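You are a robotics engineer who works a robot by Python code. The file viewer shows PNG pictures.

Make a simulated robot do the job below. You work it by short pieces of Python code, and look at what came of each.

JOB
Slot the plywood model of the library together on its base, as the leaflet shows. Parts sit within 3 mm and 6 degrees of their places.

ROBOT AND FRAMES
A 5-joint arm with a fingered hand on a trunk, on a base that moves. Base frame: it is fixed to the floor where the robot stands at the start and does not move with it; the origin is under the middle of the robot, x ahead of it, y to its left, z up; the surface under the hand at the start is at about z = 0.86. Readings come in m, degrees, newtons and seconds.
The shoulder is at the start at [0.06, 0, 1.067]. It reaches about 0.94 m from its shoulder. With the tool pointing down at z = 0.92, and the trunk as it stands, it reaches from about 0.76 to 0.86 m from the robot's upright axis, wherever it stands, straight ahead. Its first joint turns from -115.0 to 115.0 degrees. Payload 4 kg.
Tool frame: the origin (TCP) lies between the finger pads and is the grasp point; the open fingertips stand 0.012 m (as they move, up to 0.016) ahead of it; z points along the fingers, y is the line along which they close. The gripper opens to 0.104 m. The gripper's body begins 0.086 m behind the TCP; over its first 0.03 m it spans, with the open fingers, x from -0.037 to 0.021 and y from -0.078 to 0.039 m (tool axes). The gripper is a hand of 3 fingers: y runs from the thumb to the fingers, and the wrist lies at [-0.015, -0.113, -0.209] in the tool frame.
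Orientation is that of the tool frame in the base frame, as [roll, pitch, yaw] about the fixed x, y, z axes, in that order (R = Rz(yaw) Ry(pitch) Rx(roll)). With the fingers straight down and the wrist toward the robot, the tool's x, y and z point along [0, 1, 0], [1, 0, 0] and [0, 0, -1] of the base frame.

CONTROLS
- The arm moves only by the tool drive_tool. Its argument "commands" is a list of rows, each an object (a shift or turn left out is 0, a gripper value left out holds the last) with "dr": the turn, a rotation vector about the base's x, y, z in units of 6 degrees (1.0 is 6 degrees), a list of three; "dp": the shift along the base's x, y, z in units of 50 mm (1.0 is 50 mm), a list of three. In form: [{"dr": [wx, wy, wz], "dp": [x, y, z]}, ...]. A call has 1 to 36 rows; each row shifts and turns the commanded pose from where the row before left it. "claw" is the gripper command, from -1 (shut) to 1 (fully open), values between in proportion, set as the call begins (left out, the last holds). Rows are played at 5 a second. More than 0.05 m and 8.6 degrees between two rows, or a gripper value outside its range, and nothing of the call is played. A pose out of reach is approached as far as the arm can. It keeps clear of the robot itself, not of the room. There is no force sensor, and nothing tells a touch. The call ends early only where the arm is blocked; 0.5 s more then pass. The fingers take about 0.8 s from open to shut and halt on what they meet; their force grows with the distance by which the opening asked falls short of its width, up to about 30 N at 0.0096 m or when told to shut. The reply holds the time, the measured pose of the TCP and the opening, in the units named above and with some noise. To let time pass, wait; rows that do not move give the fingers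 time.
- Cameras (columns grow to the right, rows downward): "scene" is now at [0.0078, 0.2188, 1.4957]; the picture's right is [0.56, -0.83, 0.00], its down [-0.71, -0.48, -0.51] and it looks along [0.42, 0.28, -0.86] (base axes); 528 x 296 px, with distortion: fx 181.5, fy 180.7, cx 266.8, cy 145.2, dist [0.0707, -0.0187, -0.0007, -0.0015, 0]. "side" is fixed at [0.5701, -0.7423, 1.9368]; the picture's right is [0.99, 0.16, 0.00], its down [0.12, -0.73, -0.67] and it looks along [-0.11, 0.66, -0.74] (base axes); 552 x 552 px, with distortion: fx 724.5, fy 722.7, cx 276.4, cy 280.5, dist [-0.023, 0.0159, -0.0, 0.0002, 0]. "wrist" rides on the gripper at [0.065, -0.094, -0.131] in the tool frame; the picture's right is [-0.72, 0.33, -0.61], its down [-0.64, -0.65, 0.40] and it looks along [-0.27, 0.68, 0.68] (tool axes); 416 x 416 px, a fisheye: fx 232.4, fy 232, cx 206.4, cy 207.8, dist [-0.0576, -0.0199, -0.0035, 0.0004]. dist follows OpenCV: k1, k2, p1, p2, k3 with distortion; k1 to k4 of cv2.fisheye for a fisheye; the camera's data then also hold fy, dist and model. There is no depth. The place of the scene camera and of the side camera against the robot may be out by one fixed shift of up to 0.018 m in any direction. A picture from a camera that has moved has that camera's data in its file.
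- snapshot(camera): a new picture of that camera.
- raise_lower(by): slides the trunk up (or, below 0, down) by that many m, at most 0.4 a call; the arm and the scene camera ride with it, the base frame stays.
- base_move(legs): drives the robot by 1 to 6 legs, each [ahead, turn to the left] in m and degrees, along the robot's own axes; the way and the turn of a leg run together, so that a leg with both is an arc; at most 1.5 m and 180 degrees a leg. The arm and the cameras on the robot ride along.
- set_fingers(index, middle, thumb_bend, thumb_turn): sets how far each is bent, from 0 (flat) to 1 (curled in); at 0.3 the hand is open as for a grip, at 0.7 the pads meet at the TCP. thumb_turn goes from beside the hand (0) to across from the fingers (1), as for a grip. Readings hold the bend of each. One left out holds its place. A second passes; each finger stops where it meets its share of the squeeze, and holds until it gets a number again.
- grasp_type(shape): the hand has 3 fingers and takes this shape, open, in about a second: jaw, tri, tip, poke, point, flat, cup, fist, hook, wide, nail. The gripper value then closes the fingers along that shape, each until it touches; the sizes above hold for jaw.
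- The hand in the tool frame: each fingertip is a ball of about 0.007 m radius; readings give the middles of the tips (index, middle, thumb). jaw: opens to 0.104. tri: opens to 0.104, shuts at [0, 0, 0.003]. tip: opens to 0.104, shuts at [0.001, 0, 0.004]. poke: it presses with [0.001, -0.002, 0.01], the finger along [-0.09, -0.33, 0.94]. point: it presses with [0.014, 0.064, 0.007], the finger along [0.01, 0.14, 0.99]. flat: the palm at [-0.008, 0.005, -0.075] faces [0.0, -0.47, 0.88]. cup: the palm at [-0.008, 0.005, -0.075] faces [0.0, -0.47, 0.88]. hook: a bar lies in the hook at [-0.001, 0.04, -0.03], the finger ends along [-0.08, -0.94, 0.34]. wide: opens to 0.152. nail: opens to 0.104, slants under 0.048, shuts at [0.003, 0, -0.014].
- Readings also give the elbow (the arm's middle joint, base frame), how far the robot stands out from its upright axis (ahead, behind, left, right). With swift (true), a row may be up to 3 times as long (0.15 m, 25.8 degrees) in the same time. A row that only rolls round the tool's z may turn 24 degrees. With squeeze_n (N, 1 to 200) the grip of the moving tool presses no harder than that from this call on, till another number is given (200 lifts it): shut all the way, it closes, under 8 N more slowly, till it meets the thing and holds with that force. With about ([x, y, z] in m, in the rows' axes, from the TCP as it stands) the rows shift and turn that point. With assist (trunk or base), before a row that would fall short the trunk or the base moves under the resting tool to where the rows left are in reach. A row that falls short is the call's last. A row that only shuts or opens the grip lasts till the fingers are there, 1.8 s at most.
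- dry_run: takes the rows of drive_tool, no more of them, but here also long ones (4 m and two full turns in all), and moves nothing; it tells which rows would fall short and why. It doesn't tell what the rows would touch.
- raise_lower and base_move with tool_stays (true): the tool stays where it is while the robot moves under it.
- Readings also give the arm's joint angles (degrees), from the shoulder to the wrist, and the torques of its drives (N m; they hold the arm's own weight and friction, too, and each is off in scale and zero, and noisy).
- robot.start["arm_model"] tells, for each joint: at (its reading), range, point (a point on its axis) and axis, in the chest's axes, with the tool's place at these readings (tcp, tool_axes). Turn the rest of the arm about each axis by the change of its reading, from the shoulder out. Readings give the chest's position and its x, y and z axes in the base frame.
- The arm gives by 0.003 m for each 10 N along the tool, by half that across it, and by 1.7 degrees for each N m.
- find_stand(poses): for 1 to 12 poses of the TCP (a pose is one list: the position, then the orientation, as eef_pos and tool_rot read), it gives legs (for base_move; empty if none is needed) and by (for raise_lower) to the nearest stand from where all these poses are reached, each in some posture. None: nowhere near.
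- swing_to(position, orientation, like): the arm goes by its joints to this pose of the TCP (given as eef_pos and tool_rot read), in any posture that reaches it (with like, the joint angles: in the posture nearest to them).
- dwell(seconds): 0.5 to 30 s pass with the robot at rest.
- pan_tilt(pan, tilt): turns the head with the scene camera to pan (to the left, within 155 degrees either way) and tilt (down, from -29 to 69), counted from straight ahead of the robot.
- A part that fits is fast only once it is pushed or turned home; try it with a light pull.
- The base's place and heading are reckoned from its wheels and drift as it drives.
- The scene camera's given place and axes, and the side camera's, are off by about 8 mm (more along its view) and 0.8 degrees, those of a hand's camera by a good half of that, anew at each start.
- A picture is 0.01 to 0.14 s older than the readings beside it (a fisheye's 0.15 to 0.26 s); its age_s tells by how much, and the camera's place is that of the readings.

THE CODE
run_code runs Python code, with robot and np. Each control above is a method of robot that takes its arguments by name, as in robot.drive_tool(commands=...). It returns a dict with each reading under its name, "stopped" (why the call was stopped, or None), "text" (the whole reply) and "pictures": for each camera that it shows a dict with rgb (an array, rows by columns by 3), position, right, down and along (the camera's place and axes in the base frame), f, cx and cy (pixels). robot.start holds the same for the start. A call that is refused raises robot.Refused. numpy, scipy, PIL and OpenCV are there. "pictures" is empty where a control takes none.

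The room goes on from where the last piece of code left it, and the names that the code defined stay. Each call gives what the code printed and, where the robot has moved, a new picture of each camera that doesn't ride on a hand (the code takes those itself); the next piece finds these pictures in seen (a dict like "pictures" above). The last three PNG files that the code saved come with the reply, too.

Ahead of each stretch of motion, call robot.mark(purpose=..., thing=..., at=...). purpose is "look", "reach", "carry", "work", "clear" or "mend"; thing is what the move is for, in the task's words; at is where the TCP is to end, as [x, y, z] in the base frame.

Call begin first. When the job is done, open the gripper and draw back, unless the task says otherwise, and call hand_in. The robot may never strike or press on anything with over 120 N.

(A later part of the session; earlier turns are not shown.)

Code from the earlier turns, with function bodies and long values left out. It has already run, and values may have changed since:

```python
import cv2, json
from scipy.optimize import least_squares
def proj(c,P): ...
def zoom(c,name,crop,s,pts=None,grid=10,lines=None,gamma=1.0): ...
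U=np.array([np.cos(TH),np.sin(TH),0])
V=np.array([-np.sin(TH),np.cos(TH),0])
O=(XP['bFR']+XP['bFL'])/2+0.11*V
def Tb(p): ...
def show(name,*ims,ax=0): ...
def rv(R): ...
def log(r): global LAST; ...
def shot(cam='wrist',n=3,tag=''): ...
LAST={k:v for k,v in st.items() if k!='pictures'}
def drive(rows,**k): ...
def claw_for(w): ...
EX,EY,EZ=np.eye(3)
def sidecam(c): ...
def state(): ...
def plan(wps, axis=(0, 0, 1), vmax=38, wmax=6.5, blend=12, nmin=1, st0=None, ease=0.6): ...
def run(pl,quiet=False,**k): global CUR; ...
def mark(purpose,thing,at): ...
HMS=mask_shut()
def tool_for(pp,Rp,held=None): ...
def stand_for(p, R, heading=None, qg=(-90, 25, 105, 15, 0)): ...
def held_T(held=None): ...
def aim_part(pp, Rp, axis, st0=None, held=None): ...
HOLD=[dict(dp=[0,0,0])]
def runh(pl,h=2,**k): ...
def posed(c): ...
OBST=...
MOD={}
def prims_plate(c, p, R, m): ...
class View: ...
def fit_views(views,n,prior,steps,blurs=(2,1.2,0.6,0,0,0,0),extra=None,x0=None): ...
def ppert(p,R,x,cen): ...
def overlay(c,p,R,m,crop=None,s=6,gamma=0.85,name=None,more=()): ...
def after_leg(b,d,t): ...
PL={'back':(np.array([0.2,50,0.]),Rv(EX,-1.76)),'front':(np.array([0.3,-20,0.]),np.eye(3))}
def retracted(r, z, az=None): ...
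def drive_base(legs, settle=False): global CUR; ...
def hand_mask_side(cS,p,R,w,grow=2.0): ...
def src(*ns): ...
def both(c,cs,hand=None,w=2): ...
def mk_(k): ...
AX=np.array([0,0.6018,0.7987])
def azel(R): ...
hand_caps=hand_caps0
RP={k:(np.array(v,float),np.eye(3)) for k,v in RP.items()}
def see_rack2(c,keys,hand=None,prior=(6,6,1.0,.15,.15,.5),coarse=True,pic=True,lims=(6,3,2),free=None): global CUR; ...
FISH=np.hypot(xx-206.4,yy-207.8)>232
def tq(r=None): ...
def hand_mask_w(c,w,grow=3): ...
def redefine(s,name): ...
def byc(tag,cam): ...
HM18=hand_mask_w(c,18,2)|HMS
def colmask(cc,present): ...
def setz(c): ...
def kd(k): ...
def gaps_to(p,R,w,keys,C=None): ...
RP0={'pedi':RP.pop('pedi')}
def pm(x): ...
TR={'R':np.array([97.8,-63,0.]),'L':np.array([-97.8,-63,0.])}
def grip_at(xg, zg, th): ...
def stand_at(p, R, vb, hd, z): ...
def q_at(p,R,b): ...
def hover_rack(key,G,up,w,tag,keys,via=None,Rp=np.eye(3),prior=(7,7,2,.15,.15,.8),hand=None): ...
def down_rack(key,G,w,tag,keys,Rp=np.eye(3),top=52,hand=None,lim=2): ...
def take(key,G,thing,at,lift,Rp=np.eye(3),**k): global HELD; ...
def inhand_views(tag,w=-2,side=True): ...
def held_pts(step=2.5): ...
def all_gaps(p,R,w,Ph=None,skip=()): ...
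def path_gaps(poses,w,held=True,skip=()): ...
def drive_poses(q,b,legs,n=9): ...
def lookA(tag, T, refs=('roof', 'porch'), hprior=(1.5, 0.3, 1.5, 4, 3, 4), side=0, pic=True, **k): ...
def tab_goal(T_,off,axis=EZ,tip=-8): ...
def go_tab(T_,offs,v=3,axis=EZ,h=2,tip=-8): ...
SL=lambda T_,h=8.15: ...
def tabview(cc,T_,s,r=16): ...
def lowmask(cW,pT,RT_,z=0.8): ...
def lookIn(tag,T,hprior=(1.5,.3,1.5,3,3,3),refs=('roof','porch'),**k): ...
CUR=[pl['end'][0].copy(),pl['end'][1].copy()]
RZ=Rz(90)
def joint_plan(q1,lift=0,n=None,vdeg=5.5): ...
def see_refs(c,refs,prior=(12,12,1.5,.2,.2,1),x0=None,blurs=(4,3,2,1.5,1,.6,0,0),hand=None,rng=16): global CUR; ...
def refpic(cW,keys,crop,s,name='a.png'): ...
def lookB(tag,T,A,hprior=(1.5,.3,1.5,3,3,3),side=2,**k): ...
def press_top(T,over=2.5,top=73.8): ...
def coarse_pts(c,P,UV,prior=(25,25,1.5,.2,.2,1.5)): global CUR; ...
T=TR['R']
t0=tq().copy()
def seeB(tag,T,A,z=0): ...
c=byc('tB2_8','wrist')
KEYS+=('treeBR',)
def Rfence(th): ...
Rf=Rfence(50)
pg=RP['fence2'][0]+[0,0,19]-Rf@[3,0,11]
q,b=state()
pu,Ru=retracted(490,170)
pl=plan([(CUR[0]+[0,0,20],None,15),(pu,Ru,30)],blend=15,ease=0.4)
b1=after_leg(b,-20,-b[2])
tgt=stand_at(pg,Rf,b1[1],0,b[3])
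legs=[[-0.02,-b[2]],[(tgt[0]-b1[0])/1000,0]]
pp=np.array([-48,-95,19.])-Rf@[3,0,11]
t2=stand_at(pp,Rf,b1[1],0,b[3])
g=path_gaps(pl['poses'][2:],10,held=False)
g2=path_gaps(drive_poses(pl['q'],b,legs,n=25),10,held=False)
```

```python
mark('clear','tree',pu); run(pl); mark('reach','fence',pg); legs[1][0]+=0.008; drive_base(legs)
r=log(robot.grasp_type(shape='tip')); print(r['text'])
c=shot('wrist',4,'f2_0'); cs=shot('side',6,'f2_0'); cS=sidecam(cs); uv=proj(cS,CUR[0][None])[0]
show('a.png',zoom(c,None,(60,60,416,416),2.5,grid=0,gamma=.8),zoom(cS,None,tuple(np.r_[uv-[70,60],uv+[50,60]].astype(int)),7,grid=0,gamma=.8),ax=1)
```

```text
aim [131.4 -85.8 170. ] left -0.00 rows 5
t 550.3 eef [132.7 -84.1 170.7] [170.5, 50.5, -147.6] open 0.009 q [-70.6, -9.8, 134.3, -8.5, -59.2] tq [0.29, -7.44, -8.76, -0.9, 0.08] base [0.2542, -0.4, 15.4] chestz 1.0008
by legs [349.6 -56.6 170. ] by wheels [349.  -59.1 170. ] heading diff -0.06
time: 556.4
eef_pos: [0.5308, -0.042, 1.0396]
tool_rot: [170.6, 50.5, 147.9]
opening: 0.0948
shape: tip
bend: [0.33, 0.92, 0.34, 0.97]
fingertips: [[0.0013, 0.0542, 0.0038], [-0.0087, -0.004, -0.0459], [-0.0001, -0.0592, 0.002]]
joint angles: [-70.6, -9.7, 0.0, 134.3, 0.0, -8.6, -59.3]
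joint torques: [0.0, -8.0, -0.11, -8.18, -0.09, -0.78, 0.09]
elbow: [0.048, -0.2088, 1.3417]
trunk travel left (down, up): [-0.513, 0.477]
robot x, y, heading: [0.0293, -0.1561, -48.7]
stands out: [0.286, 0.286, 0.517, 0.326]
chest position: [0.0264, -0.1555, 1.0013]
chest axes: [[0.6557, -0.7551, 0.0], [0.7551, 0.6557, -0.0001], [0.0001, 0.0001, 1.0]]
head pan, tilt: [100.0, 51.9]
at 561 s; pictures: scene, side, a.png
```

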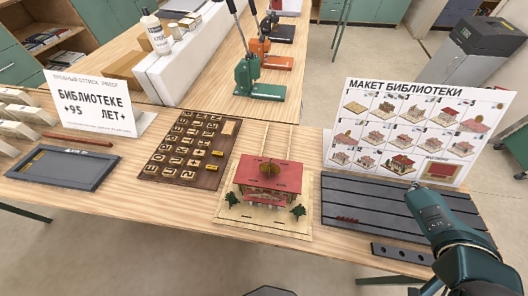

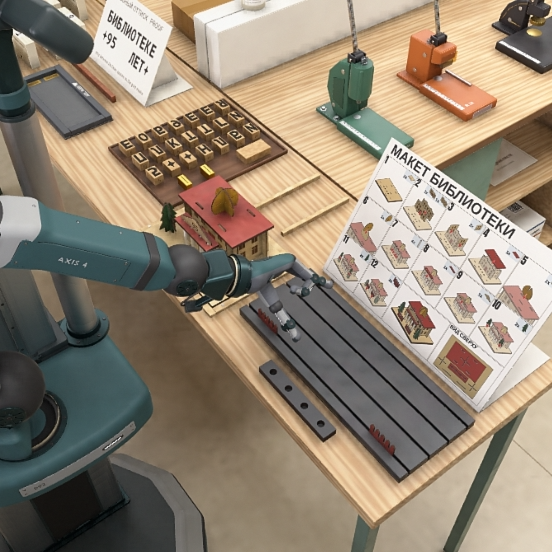

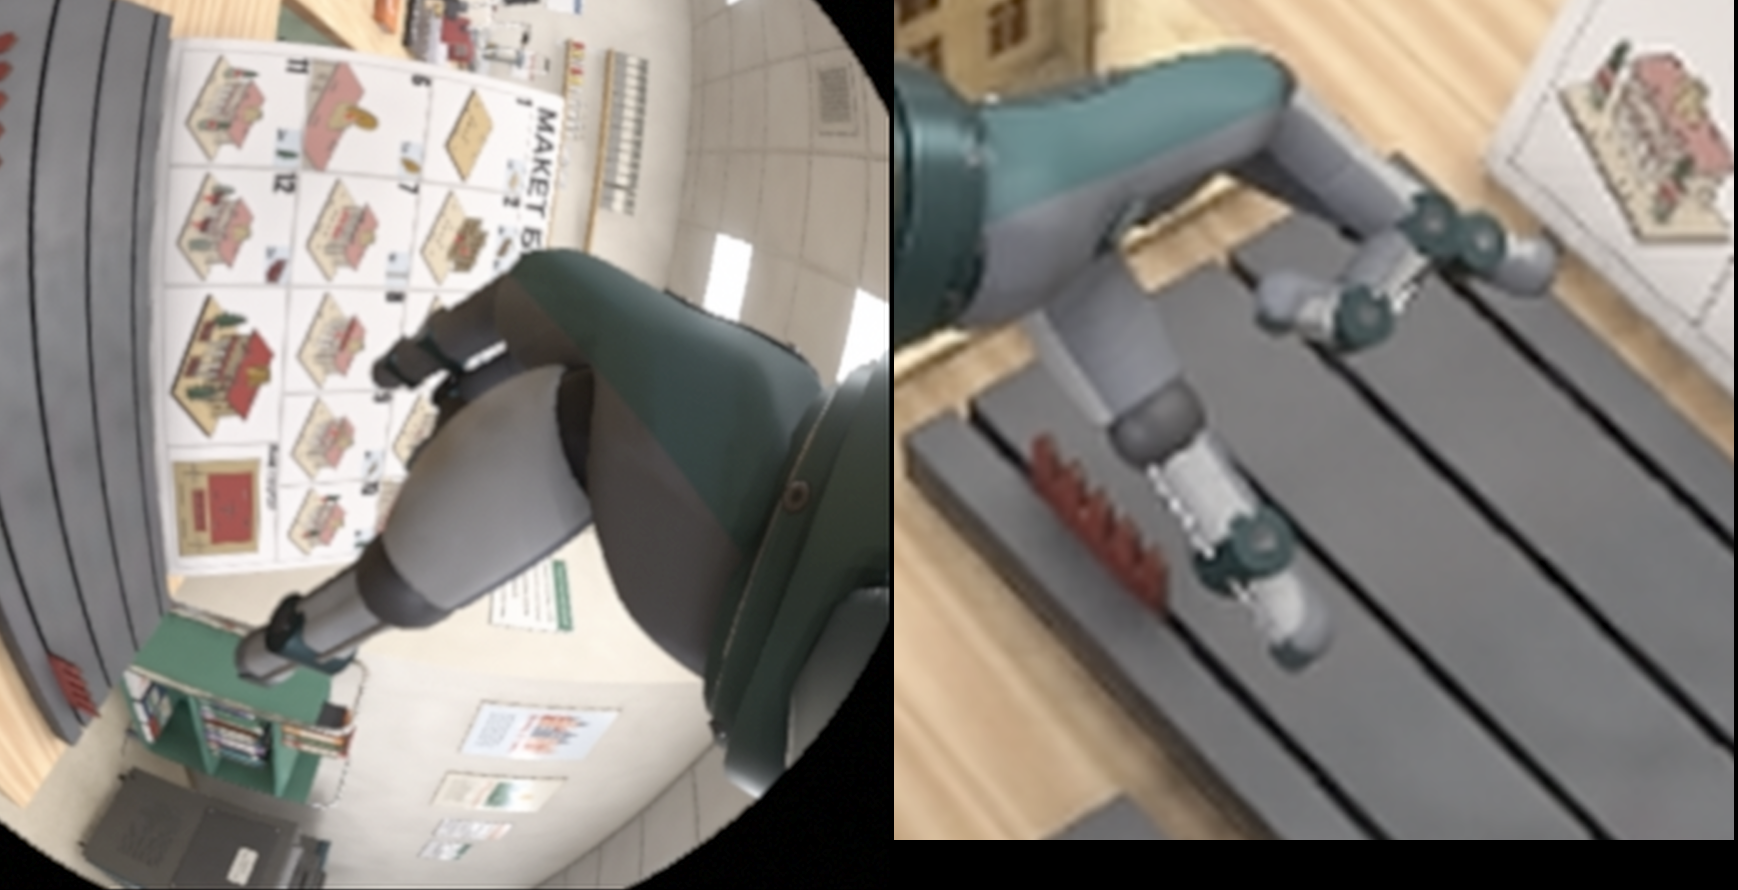

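```python
HT=hand_mask_w(95) if False else None
q,b=state(); ph=pg+[0,0,40]; qh,left=q_at(ph,Rf,b); print(qh,left)
pl=joint_plan(qh,lift=20,vdeg=8); g=path_gaps(pl['poses'],70,held=False); print(g,len(pl['rows'])); assert g[0][0]>12
print(robot.dry_run(commands=pl['rows'])['text'][:100])
runh(pl,2,claw=claw_for(.068)); print(LAST['fingertips'],LAST['bend'])
c=shot('wrist',6,'f2_1'); c['pose']=tuple(CUR); cW=posed(c); cW['up']=EZ
cs=shot('side',8,'f2_1'); cS=sidecam(cs); uv=proj(cS,CUR[0][None])[0]
show('a.png',zoom(cW,None,(60,100,330,400),3.3,grid=0,gamma=.7,lines=[(np.vstack([u,u[:1]]),(0,255,255)) for k in('fence2',) for l,u in prims_plate(cW,*RP[k],mk_(k)) if l==1]),zoom(cS,None,tuple(np.r_[uv-[70,60],uv+[50,60]].astype(int)),7,grid=0,gamma=.8),ax=1)
```

```text
[-46.1  17.5 124.8 -21.4  63.2] 0.56
[(17.1, 'fence2', 6)] 21
every row is in reach
fingertips at the last pose, as now bent (base frame): [[0.692, -0.231, 0.931]
aim [543.4 -65.5  62.9] left 0.00 rows 23
t 568.6 eef [544.4 -66.2  63.4] [179.3, -49.6, 42.3] open 0.068 q [-46.0, 17.5, 124.6, -21.2, 62.6] tq [0.28, -17.29, -6.72, -0.89, 0.06] base [0.0293, -0.1561, -48.7] chestz 1.0013
[[0.0001, 0.0415, 0.0041], [-0.0094, -0.0043, -0.0469], [-0.0003, -0.0424, 0.0026]] [0.44, 0.93, 0.44, 1.0]
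at 569 s; pictures: scene, side, a.png
```

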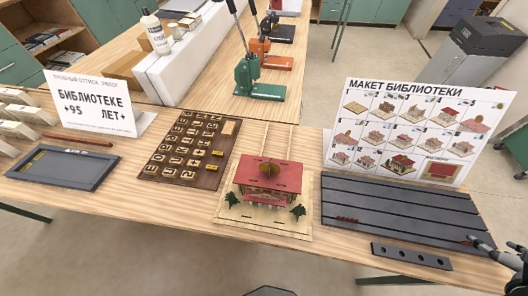

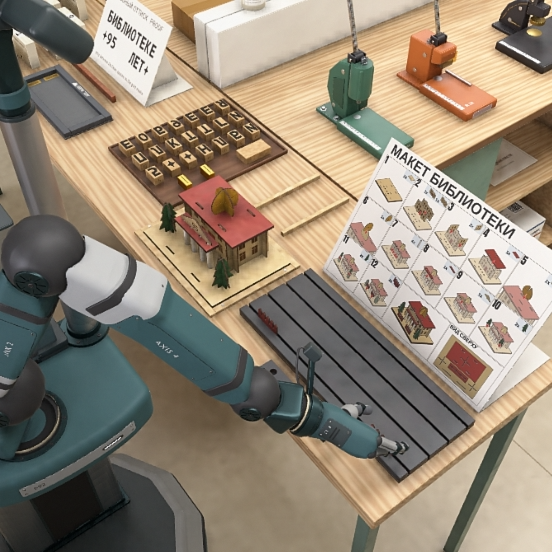

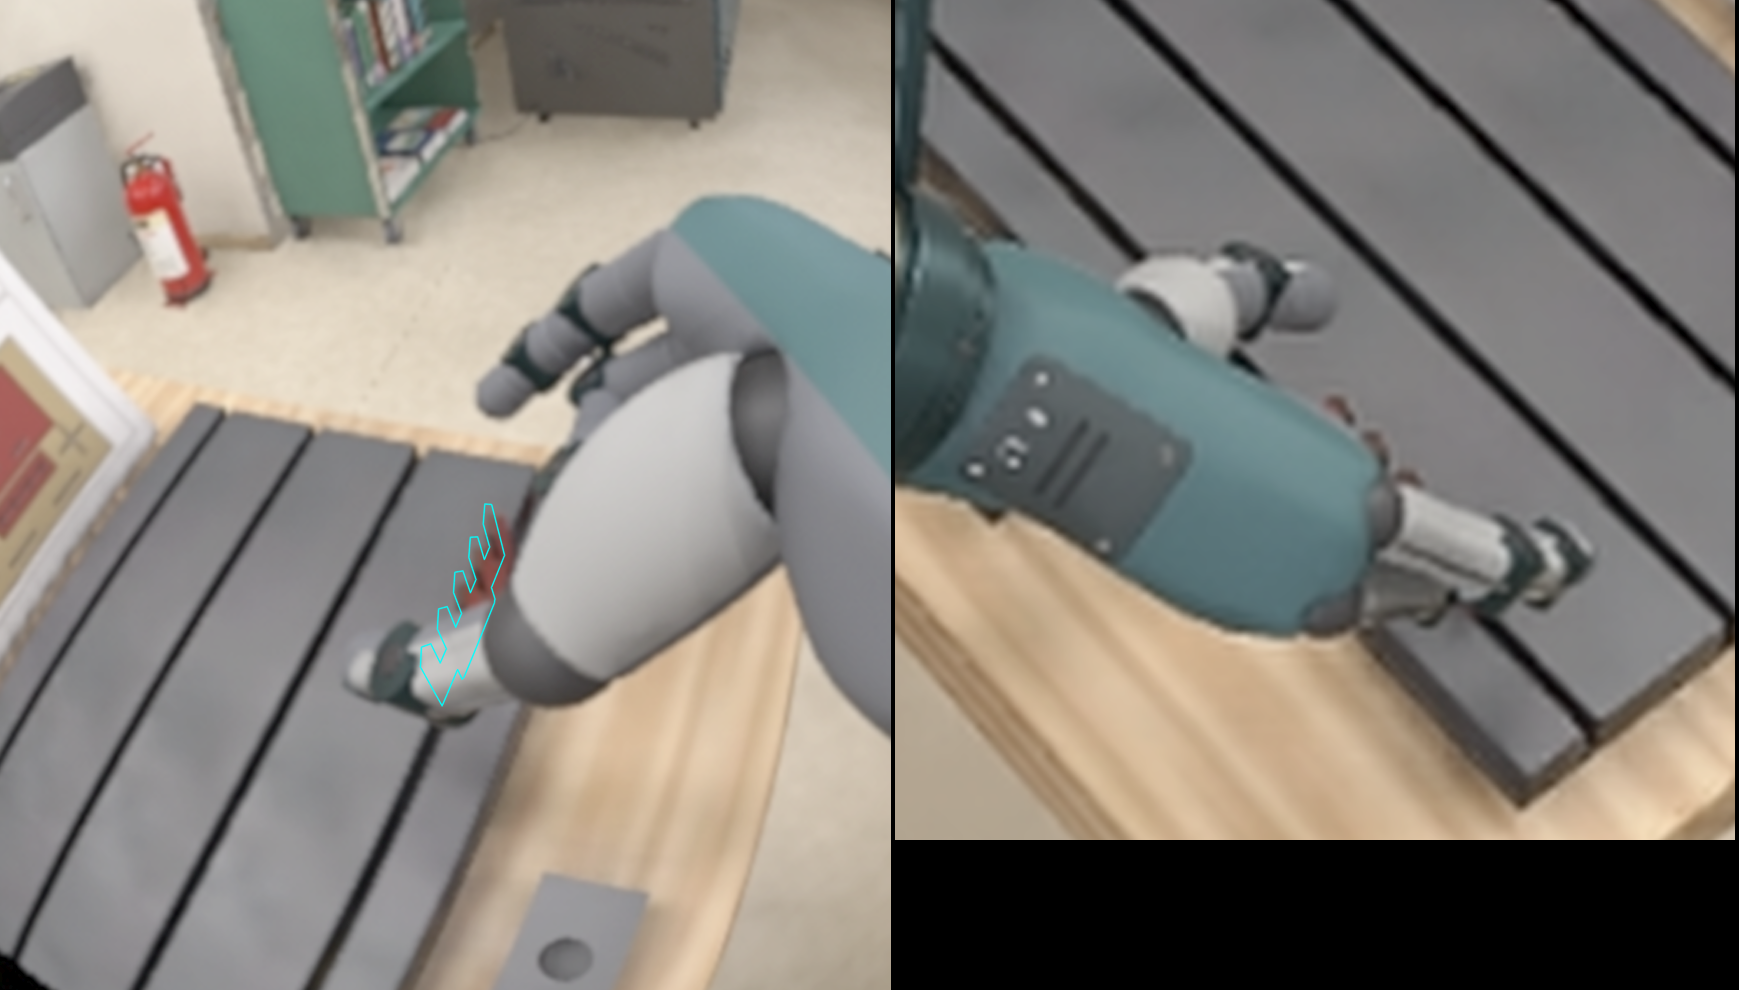

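```python
def polymask(pts,grow=3):
    m=np.zeros((416,416),np.uint8); cv2.fillPoly(m,[np.round(np.array(pts)).astype(np.int32)],1); return cv2.dilate(m,np.ones((2*grow+1,)*2,np.uint8))>0
Z=lambda L:np.array(L,float)/3.3+[60,100]
HT68=polymask(np.vstack([Z([(343,675),(365,640),(420,618),(487,600),(515,565),(525,500),(565,440),(570,375),(520,412),(485,415),(473,392),(505,345),(590,262),(665,228),(690,200),(740,193),(890,255)]),[(416,170),(416,416),(340,416)],Z([(890,735),(820,660),(778,570),(610,680),(560,708),(520,705),(470,722),(440,727),(365,700)])]))
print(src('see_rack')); 
cW=see_rack2(c,('fence2',),hand=HT68,prior=(7,7,2,.15,.15,1.0),lims=(10,6,3,2),pic=False); setz(c)
tips=np.array(LAST['fingertips'])*1000
def circ(cc,P,r):
    uv=proj(cc,P[None])[0]; d=np.linalg.norm(P-cc['position']); n=np.cross(P-cc['position'],[.3,.5,.8]); n/=np.linalg.norm(n); m=np.cross(P-cc['position'],n)/d; a=np.linspace(0,2*np.pi,25)[:,None]
    return proj(cc,P+r*(np.cos(a)*n+np.sin(a)*m))
def tippic(cW,cS,offs=((0,0,0),(0,0,4)),extra=(),name='a.png'):
    tips=np.array(LAST['fingertips'])*1000; ims=[]
    for cc,s in((cW,7),(cS,11)):
        L=[(circ(cc,CUR[0]+CUR[1]@(tips[i]+o),7),col) for o,col in zip(offs,((255,0,0),(0,255,0))) for i in(0,2)]+[(np.vstack([u,u[:1]]),(0,255,255)) for e in extra for l,u in prims_plate(cc,*e,MOD['fence']) if l==1]
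        uv=np.vstack([u for u,_ in L]); crop=tuple(np.r_[np.floor(uv.min(0))-8,np.ceil(uv.max(0))+8].astype(int)); s=min(s,950/(crop[2]-crop[0]),1100/(crop[3]-crop[1]))
        ims.append(zoom(cc,None,crop,s,grid=0,gamma=.8,lines=L))
    show(name,*ims,ax=1)
cS['up']=EZ; tippic(cW,cS,extra=[RP['fence2']])
```

```text
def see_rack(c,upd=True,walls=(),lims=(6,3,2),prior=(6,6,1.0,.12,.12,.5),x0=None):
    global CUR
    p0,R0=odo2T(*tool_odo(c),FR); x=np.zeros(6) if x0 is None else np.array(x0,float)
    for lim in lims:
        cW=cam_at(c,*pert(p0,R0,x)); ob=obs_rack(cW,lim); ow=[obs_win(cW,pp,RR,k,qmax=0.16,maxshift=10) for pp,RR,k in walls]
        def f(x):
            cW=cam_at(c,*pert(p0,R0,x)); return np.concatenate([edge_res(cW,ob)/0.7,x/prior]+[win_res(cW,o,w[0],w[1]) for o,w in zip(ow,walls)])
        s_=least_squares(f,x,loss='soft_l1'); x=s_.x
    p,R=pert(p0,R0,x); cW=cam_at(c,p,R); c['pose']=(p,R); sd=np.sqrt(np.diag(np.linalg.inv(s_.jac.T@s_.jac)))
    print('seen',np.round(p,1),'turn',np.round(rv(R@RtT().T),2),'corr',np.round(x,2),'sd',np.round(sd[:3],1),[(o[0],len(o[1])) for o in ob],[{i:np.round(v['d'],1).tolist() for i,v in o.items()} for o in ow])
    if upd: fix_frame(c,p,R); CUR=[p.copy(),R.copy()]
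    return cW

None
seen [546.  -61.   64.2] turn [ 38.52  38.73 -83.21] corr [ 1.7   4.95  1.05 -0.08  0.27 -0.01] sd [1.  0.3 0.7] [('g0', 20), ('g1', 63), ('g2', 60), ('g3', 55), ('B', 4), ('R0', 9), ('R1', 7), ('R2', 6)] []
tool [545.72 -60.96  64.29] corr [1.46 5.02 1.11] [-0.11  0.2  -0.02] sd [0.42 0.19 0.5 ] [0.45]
at 569 s; pictures: a.png
```

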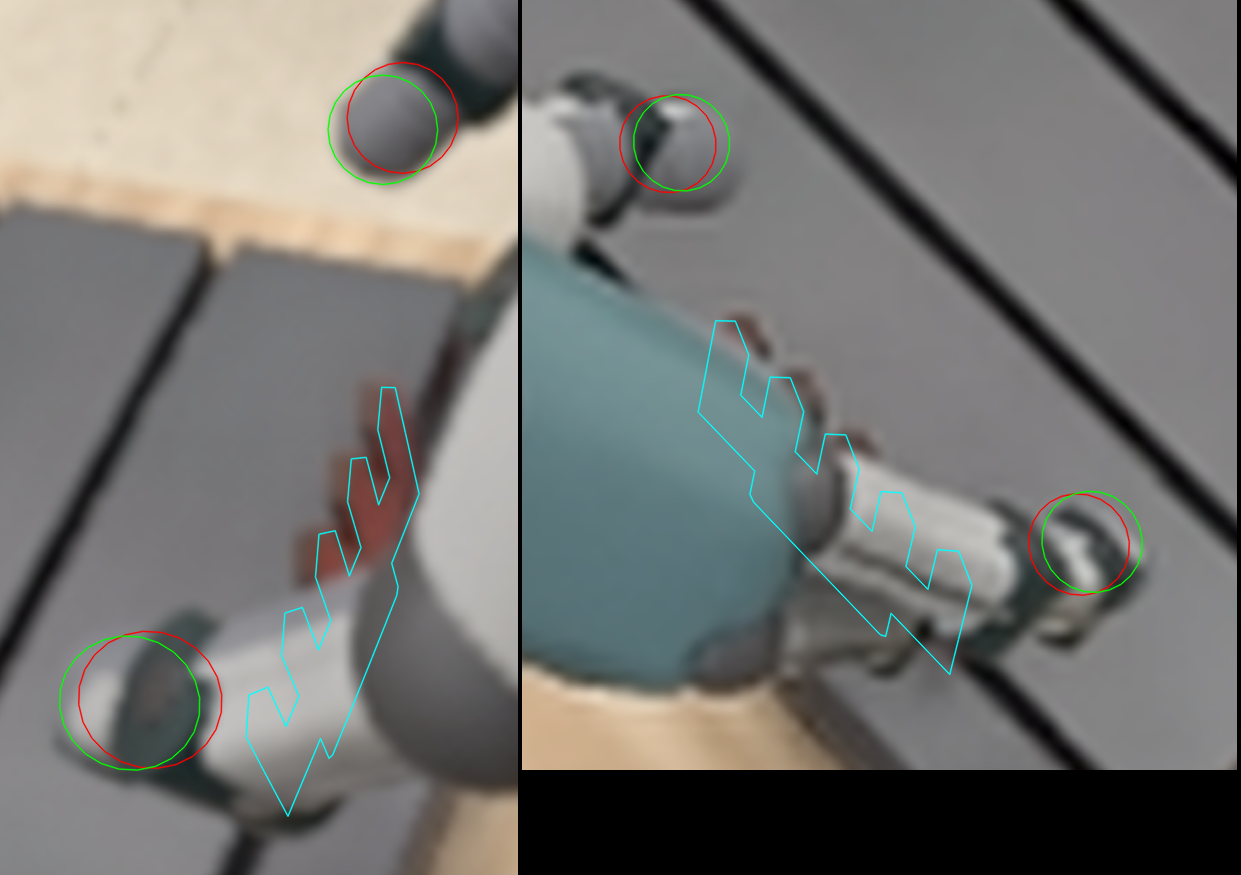

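```python
hand_caps_jaw=hand_caps
def hand_caps(w):
    d=w/2-0.3; C=[]
    th=[(0,-8-d,7),(0,-16-0.9*d,-14),(0,-29-0.48*d,-47),(0,-36,-80)]
    for a,b,r in zip(th[:-1],th[1:],(7.8,9.5,13)): C.append((a,b,r))
    f=[(0,7.5+d,7),(2,24.5+0.8*d,-4),(5,41.5+0.5*d,-29.5),(10,33,-72)]
    for a,b,r in zip(f[:-1],f[1:],(7.5,8.5,9.5)): C.append((a,b,r))
    f=[(-9,-4,-43),(-11,10,-26),(-13,42,-27),(-15,33,-72)]
    for a,b,r in zip(f[:-1],f[1:],(7.5,9,9.5)): C.append((a,b,r))
    C+=[((-8,22,-92),(-10,-50,-125),26),((-15,-55,-130),(-15,-113,-209),42),((65,-94,-135),(65,-100,-145),20),((65,-94,-135),(10,-75,-150),7)]
    return C
PF=np.array([0,-0.5,6.4]); GF=dict(R=Rf.T,p=PF-Rf.T@[0,0,19.5])
pg,Rg,left=aim_part(RP['fence2'][0],np.eye(3),EZ,held=GF); print(pg,left)
pl=plan([(pg+[0,0,28],Rg,10),(pg,Rg,9)],blend=6,ease=0.3); print(path_gaps(pl['poses'],68,held=False))
mark('reach','fence',pg); runh(pl,2)
c=shot('wrist',6,'f2_2'); cW=see_rack2(c,('fence2',),hand=HT68,prior=(2,2,1.5,.15,.15,.4),coarse=False,lims=(3,2),pic=False); setz(c)
cS=sidecam(shot('side',8,'f2_2')); cS['up']=EZ; tippic(cW,cS,offs=((0,0,2.5),),extra=[RP['fence2']])
print('pinch on the part',np.round(CUR[0]+CUR[1]@PF-RP['fence2'][0],2),LAST['fingertips'])
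```

```text
Traceback (most recent call last):
  File "code28", line 4, in aim_part
    q,b=st0 or state(); tot=0
               ~~~~~^^
  File "code21", line 15, in state
    q0=qnow(); b0=baseT(); p,R=CUR
                  ~~~~~^^
  File "code16", line 45, in baseT
    b=basenow(r); p=Tb([b[0],b[1],b[3]])*1000; return np.array([p[0],p[1],b[2]-FR[3],p[2]])
                    ~~^^^^^^^^^^^^^^^^^^
  File "code6", line 7, in Tb
    def Tb(p): return (np.asarray(p,float)-O)@np.array([U,V,Z]).T
                                              ~~~~~~~~^^^^^^^^^
ValueError: setting an array element with a sequence. The requested array has an inhomogeneous shape after 1 dimensions. The detected shape was (3,) + inhomogeneous part.
at 569 s; pictures: none, as the robot has not moved
```

```python
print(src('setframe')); print(U,V,O)
Z=np.cross(U,V); print(Z, state(), np.round(Tb(LAST['eef_pos'])*1000,1), np.round(CUR[0],1))
```

```text
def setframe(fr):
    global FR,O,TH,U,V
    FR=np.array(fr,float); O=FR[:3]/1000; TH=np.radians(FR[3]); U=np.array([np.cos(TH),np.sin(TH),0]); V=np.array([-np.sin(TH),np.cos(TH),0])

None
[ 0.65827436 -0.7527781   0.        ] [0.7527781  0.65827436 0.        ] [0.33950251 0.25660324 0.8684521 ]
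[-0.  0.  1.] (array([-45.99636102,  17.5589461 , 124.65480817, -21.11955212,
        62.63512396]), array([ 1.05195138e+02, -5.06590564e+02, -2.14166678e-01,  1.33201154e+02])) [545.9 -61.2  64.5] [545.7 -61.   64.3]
at 569 s; pictures: none, as the robot has not moved
```

```python
Z=np.array([0,0,1.])
pg,Rg,left=aim_part(RP['fence2'][0],np.eye(3),EZ,held=GF); print(pg,left)
pl=plan([(pg+[0,0,28],Rg,10),(pg,Rg,9)],blend=6,ease=0.3); g=path_gaps(pl['poses'],68,held=False); print(g); assert g[0][0]>2
mark('reach','fence',pg); runh(pl,2)
c=shot('wrist',6,'f2_2'); cW=see_rack2(c,('fence2',),hand=HT68,prior=(2,2,1.5,.15,.15,.4),coarse=False,lims=(3,2),pic=False); setz(c)
cS=sidecam(shot('side',8,'f2_2')); cS['up']=EZ; tippic(cW,cS,offs=((0,0,2.5),),extra=[RP['fence2']])
print('pinch on the part',np.round(CUR[0]+CUR[1]@PF-RP['fence2'][0],2),LAST['fingertips'])
```

```text
[543.94164074 -60.09825887  23.0138407 ] 0.4868561080897094
[(2.0, 'fence2', 0)]
Traceback (most recent call last):
  File "code324", line 4, in <module>
    pl=plan([(pg+[0,0,28],Rg,10),(pg,Rg,9)],blend=6,ease=0.3); g=path_gaps(pl['poses'],68,held=False); print(g); assert g[0][0]>2
                                                                                                                        ^^^^^^^^^
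AssertionError
at 569 s; pictures: none, as the robot has not moved
```

```python
print(OBST['fence2'])
Pf=RP['fence2'][0]+np.array([(x,0,z) for x in np.linspace(-27.65,27.65,57) for z in np.linspace(6,31.5,26)])
def cap_gap(p,R,w,P):
    o=[]
    for a,b_,r in hand_caps(w):
        A=p+R@np.array(a,float); B=p+R@np.array(b_,float); t=np.clip((P-A)@(B-A)/((B-A)@(B-A)),0,1); o.append(np.linalg.norm(P-A-t[:,None]*(B-A),axis=1).min()-r)
    return np.round(o,1)
g=np.min([cap_gap(p,R,68,Pf) for p,R in pl['poses']],0); print(g); assert g.min()>3.5
mark('reach','fence',pg); runh(pl,2)
c=shot('wrist',6,'f2_2'); cW=see_rack2(c,('fence2',),hand=HT68,prior=(2,2,1.5,.15,.15,.4),coarse=False,lims=(3,2),pic=False); setz(c)
cS=sidecam(shot('side',8,'f2_2')); cS['up']=EZ; tippic(cW,cS,offs=((0,0,2.5),),extra=[RP['fence2']])
print('pinch on the part',np.round(CUR[0]+CUR[1]@PF-RP['fence2'][0],2),LAST['fingertips'])
```

```text
(array([512., -57.,   0.]), array([572., -53.,  31.]))
[  5.8  14.7  36.8   6.6  16.7  32.6  24.3  22.8  27.3  66.1  91.9 139.2
 147.5]
aim [543.9 -60.1  23. ] left 0.00 rows 8
t 570.3 eef [543.9 -60.2  23.1] [-179.9, -50.1, 41.5] open 0.068 q [-46.2, 23.1, 125.5, -27.6, 63.3] tq [0.13, -18.2, -6.19, -0.75, -0.01] base [0.0293, -0.1561, -48.7] chestz 1.0013
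seen [544.2 -60.7  22.1] turn [ 38.58  39.25 -83.6 ] corr [ 0.43 -0.19 -1.21 -0.17  0.24 -0.09] sd [0.9 0.5 0.9] [('g1', 69), ('g2', 64), ('g3', 57), ('B', 4), ('R0', 6), ('R1', 8), ('R2', 6)] []
tool [544.94 -60.16  21.52] corr [ 1.18  0.38 -1.83] [-0.12  0.24 -0.05] sd [0.21 0.17 0.31] [0.44]
pinch on the part [ 0.99 -0.06 18.  ] [[0.0001, 0.0415, 0.0041], [-0.0094, -0.0043, -0.0469], [-0.0003, -0.0424, 0.0026]]
at 570 s; pictures: scene, side, a.png
```

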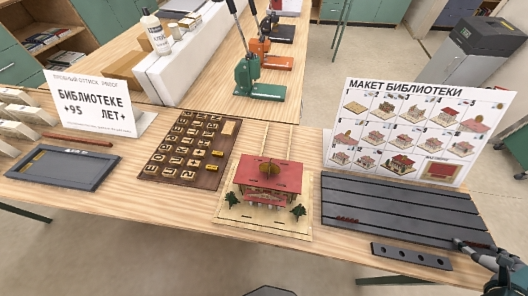

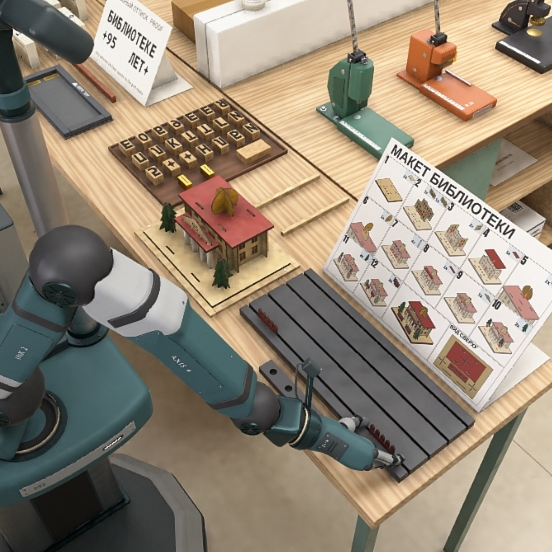

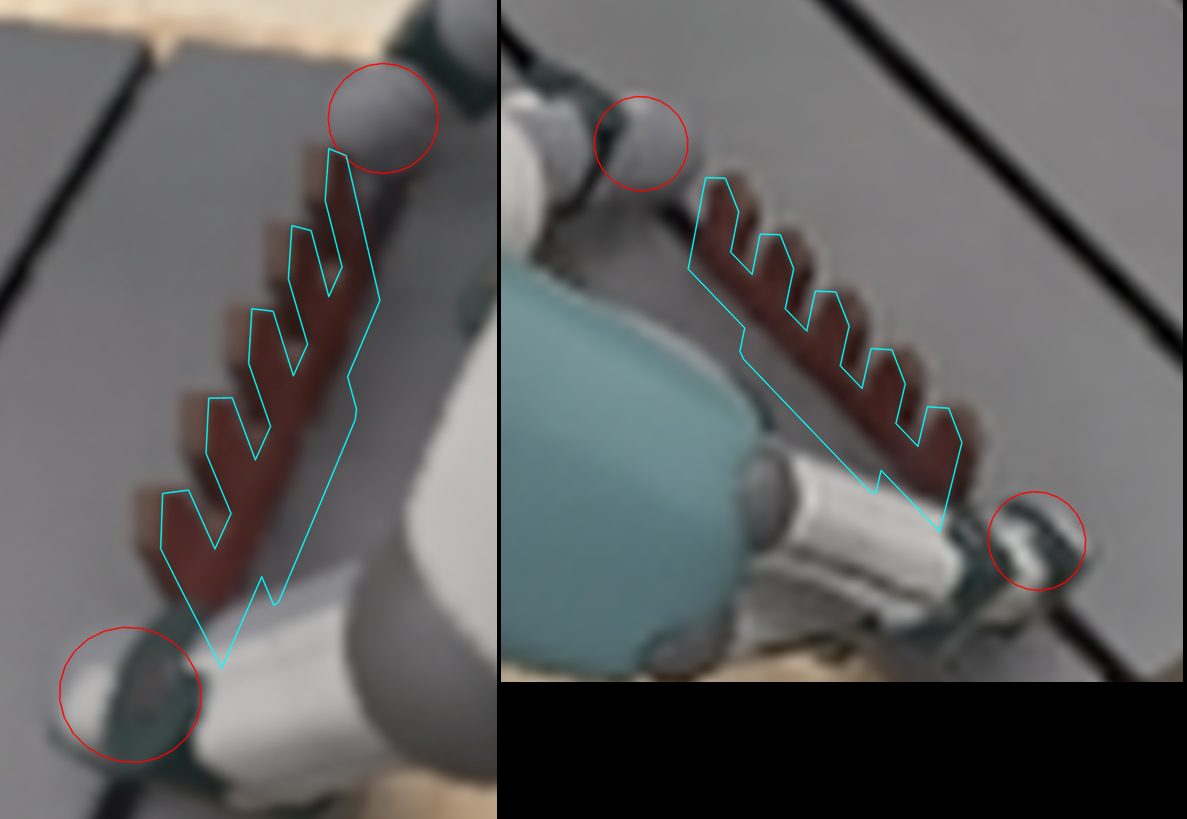

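```python
tips=np.array(LAST['fingertips'])*1000
for i,dw,ds in((2,(-5,6),(11,15)),(0,(2,3),(8,12))):
    P0=CUR[0]+CUR[1]@(tips[i]+[0,0,2.5]); uw=proj(cW,P0[None])[0]+np.array(dw)/7; us=proj(cS,P0[None])[0]+np.array(ds)/11
    s=least_squares(lambda P:np.r_[proj(cW,P[None])[0]-uw,proj(cS,P[None])[0]-us],P0); print(i,np.round(P0-RP['fence2'][0],1),np.round(s.x-RP['fence2'][0],1),np.round(s.fun,2),np.round(CUR[1].T@(s.x-CUR[0]),1))
uv=proj(cS,CUR[0][None])[0]; show('a.png',zoom(cS,None,tuple(np.r_[uv-[34,32],uv+[36,34]].astype(int)),14,grid=0,gamma=.6))
```

```text
2 [-40.9  -1.5  18.8] [-39.9   0.9  13.9] [ 0.11  0.05  0.2  -0.19] [ -2.5 -41.4  10.1]
0 [43.   0.4 17.7] [44.5  1.  15.7] [-0.   -0.   -0.01  0.01] [-1.1 43.   8.3]
at 570 s; pictures: a.png
```

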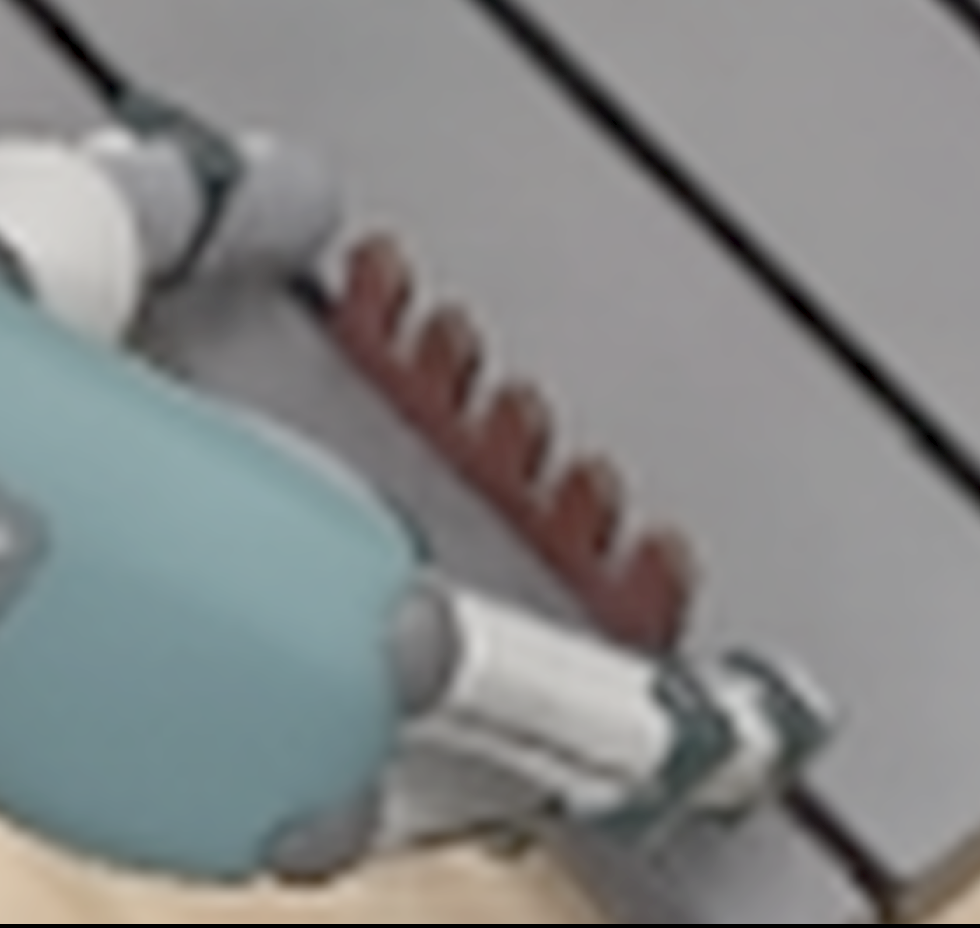

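```python
run(plan([(CUR[0]+[-1.2,-0.3,2.2],CUR[1],3)],ease=0),quiet=True)
drive(HOLD*2,claw=-1,squeeze_n=10); print(LAST['opening'],LAST['fingertips'],LAST['bend'])
c=shot('wrist',6,'f2_3'); c['pose']=tuple(CUR); cW=posed(c); cW['up']=EZ
cS=sidecam(shot('side',8,'f2_3')); cS['up']=EZ; tippic(cW,cS,offs=((0,0,3.5),),extra=[RP['fence2']])
```

```text
0.0496 [[0.0002, 0.0304, 0.0042], [-0.0089, -0.0039, -0.0511], [-0.0004, -0.0338, 0.0027]] [0.51, 0.96, 0.5, 1.0]
at 572 s; pictures: scene, side, a.png
```

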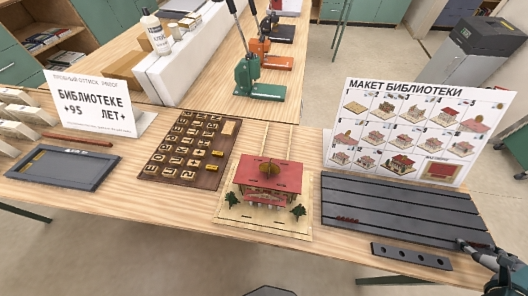

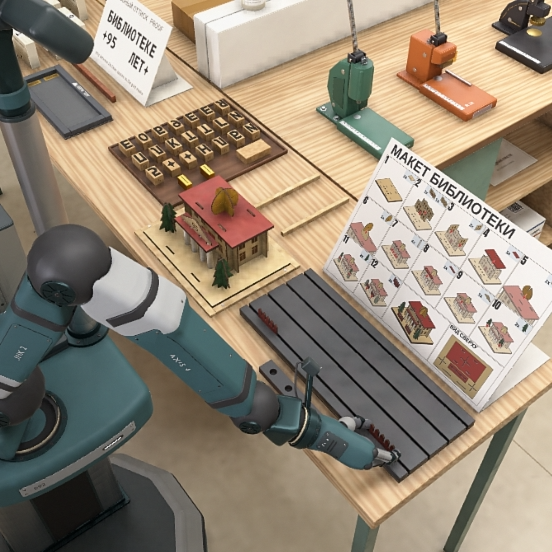

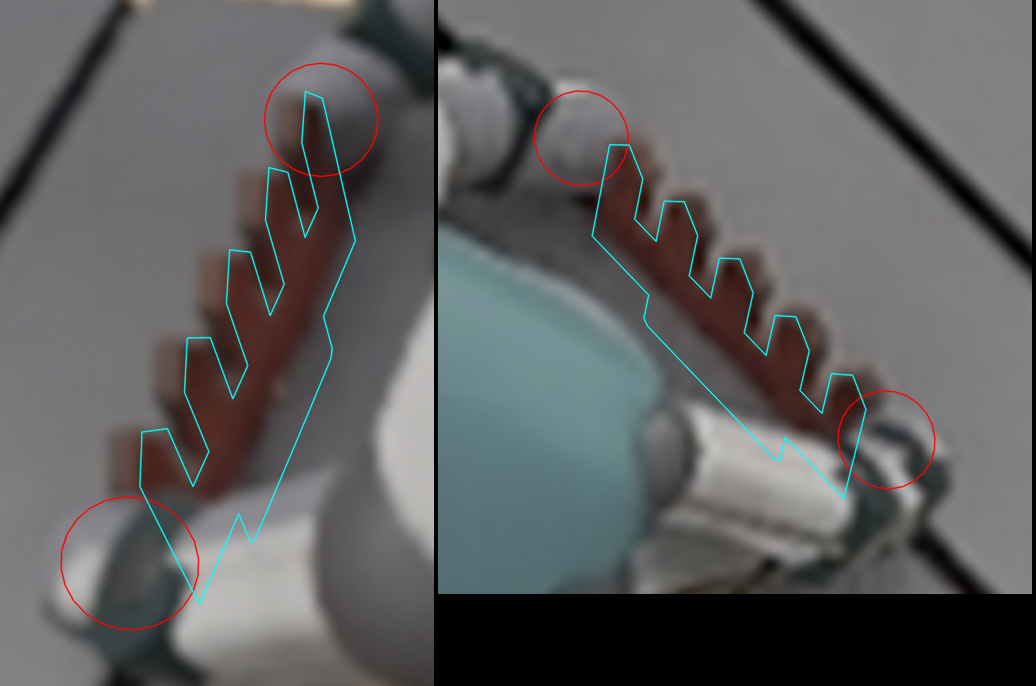

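```python
key='fence2'; pp_,RR=RP[key]
HELD=dict(kind='fence',p=CUR[1].T@(pp_-CUR[0]),R=CUR[1].T@RR,box=(-27.65,27.65,-8,31.5)); RP0[key]=RP.pop(key); OBST.pop(key)
TF={'L':np.array([-48.,-95,0]),'R':np.array([48.,-95,0])}; T=TF['L']; mark('carry','fence',tool_for(T,np.eye(3))[0])
runh(plan([(CUR[0]+[0,0,17],None,5),(CUR[0]+[0,0,30],None,9)],ease=0.3,blend=3),2); print(LAST['opening'],LAST['fingertips'])
c=shot('wrist',6,'f2_4'); c['pose']=tuple(CUR); cW=posed(c); cW['up']=EZ
cs=shot('side',8,'f2_4'); cS=sidecam(cs); cS['up']=EZ; tippic(cW,cS,offs=((0,0,3.5),),extra=[held_T()])
show('b.png',zoom(cW,None,(130,130,330,360),4.5,grid=10,gamma=.7))
```

```text
aim [543.7 -60.5  53.7] left 0.00 rows 8
t 573.9 eef [543.5 -58.8  53.8] [-179.9, -50.1, 41.5] open 0.0491 q [-46.3, 18.6, 125.1, -22.7, 63.3] tq [-0.35, -16.32, -6.65, -0.93, -0.01] base [0.0293, -0.1561, -48.7] chestz 1.0013
0.0491 [[-0.0009, 0.0311, 0.0043], [-0.0093, -0.0027, -0.0595], [-0.0004, -0.0338, 0.0027]]
at 574 s; pictures: scene, side, a.png, b.png
```

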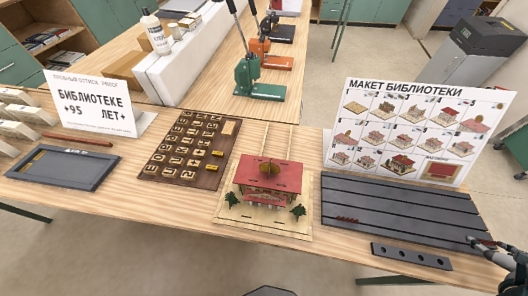

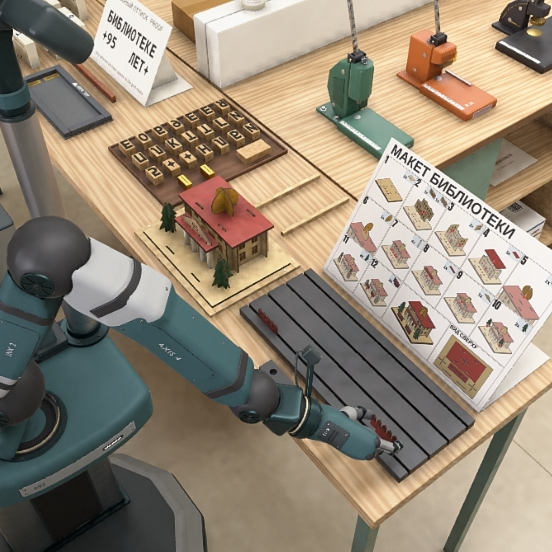

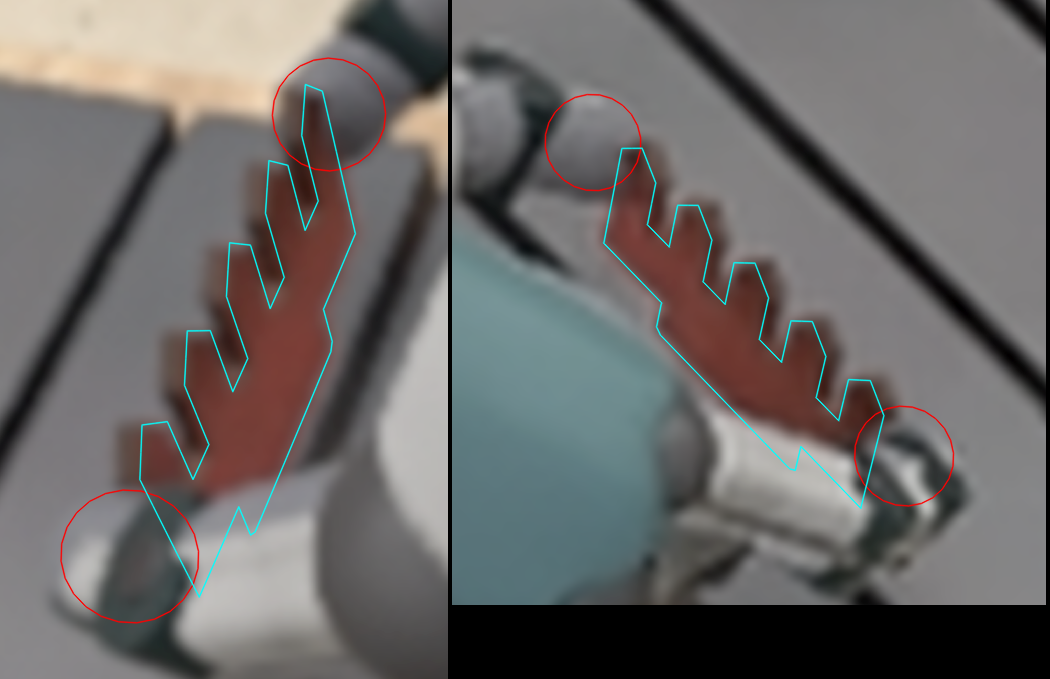

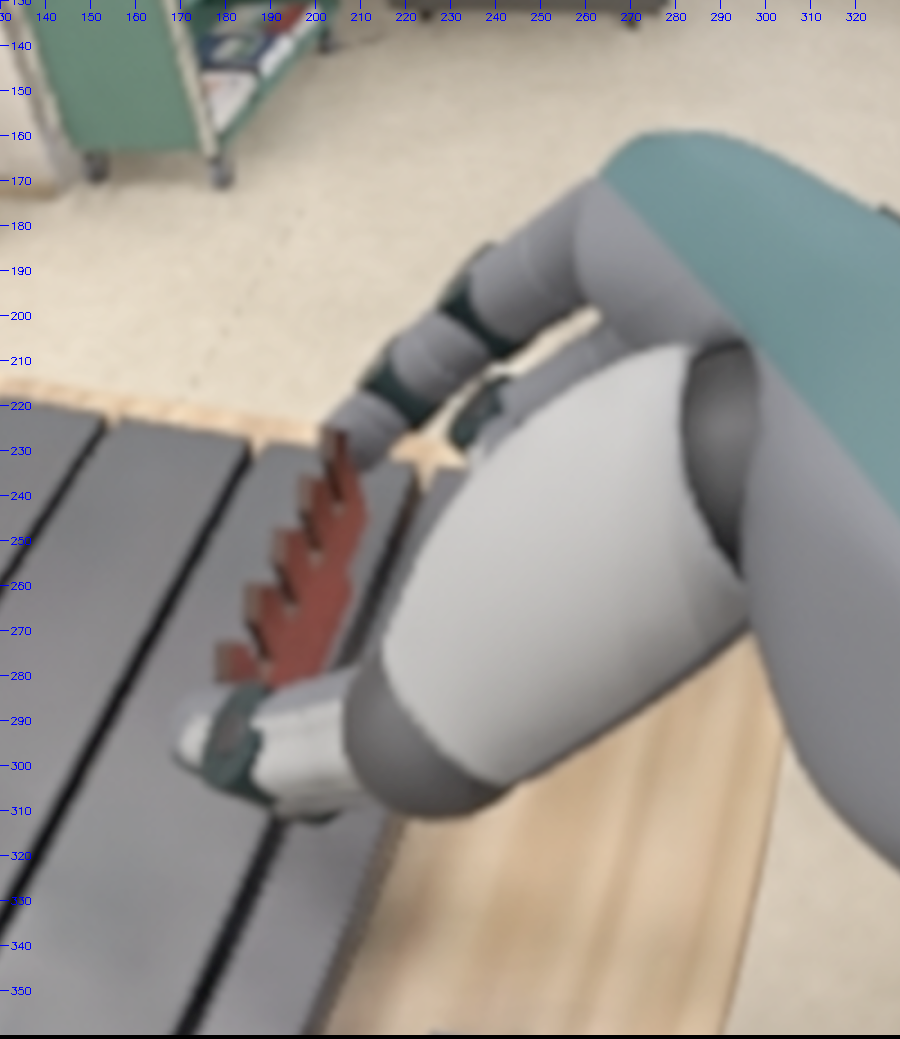

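```python
HF=polymask([(168,296),(168,287),(176,282),(190,282),(203,277),(214,274),(218,257),(226,240),(233,232),(230,224),(222,226),(213,235),(208,224),(202,223),(210,216),(217,204),(228,194),(237,183),(262,168),(272,158),(290,158),(330,177),(416,150),(416,416),(340,416),(330,324),(310,305),(297,270),(245,304),(230,313),(210,310),(200,314),(188,311),(176,305)],grow=2)
def inhandF(c,cs,hprior=(1.5,1.5,1.5,4,2,2),off=(2,2,1.5),blurs=(1.5,1,.6,0,0,0),sw=2):
    cW,cS=both(c,cs,HF|FISH,52); cS['mask']=hand_mask_side(cS,*c['pose'],52,1.0); pT,RTt=held_T(); cen=np.array([0,0,19.5]); m=MOD['fence']
    vs=[View(cW,lambda c,x:prims_plate(c,*ppert(pT,RTt,x,cen),m),cW['mask'],1),View(cS,lambda c,x:prims_plate(c,*ppert(pT+x[6:9],RTt,x,cen),m),cS['mask'],sw)]
    x,sd,dx=fit_views(vs,9,np.r_[hprior,off],[.2,.2,.3,.4,.4,.4,.3,.3,.3],blurs=blurs); pp,RR=ppert(pT,RTt,x,cen); HELD.update(p=CUR[1].T@(pp-CUR[0]),R=CUR[1].T@RR)
    print('moved',np.round(x,2),'sd',np.round(sd,2),'turn in the room',np.round(rv(RR),1),[round(float(v.rms),2) for v in vs]); show('a.png',overlay(cW,pp,RR,m,s=10),overlay(cS,pp+x[6:9],RR,m,s=14),ax=1)
inhandF(c,cs)
q,b=state(); pT,RT_=held_T(); a=CUR[1]@AX; a[2]=0; a/=np.linalg.norm(a)
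p1=CUR[0]+a*((-110-pT[1])/a[1]); p1[2]+=42-pT[2]; pl=plan([(p1,CUR[1],20)],ease=0.5)
pg,Rg=tool_for(T+[0,0,10],np.eye(3)); d,q1,left,b1=stand_for(pg,Rg); print(d,np.round(q1),np.round(pl['q']))
g=path_gaps(pl['poses'],52); g2=path_gaps(drive_poses(pl['q'],b,[[d/1000,0]],n=60),52); print(g,g2)
```

```text
moved [-0.48 -0.26 -0.62  0.56  0.23 -0.11  0.43  0.68 -1.15] sd [0.11 0.09 0.19 0.23 0.22 0.12 0.16 0.26 0.52] turn in the room [ 0.6  0.2 -0.1] [0.61, 0.9]
-552.833308258217 [-46.  15. 136. -29.  63.] [-46.   7. 139. -25.  63.]
[(36.1, 'rack', 3), (15.3, 'rack')] [(23.0, 'treeBL', 0), (23.7, 'treeBR')]
at 574 s; pictures: a.png
```

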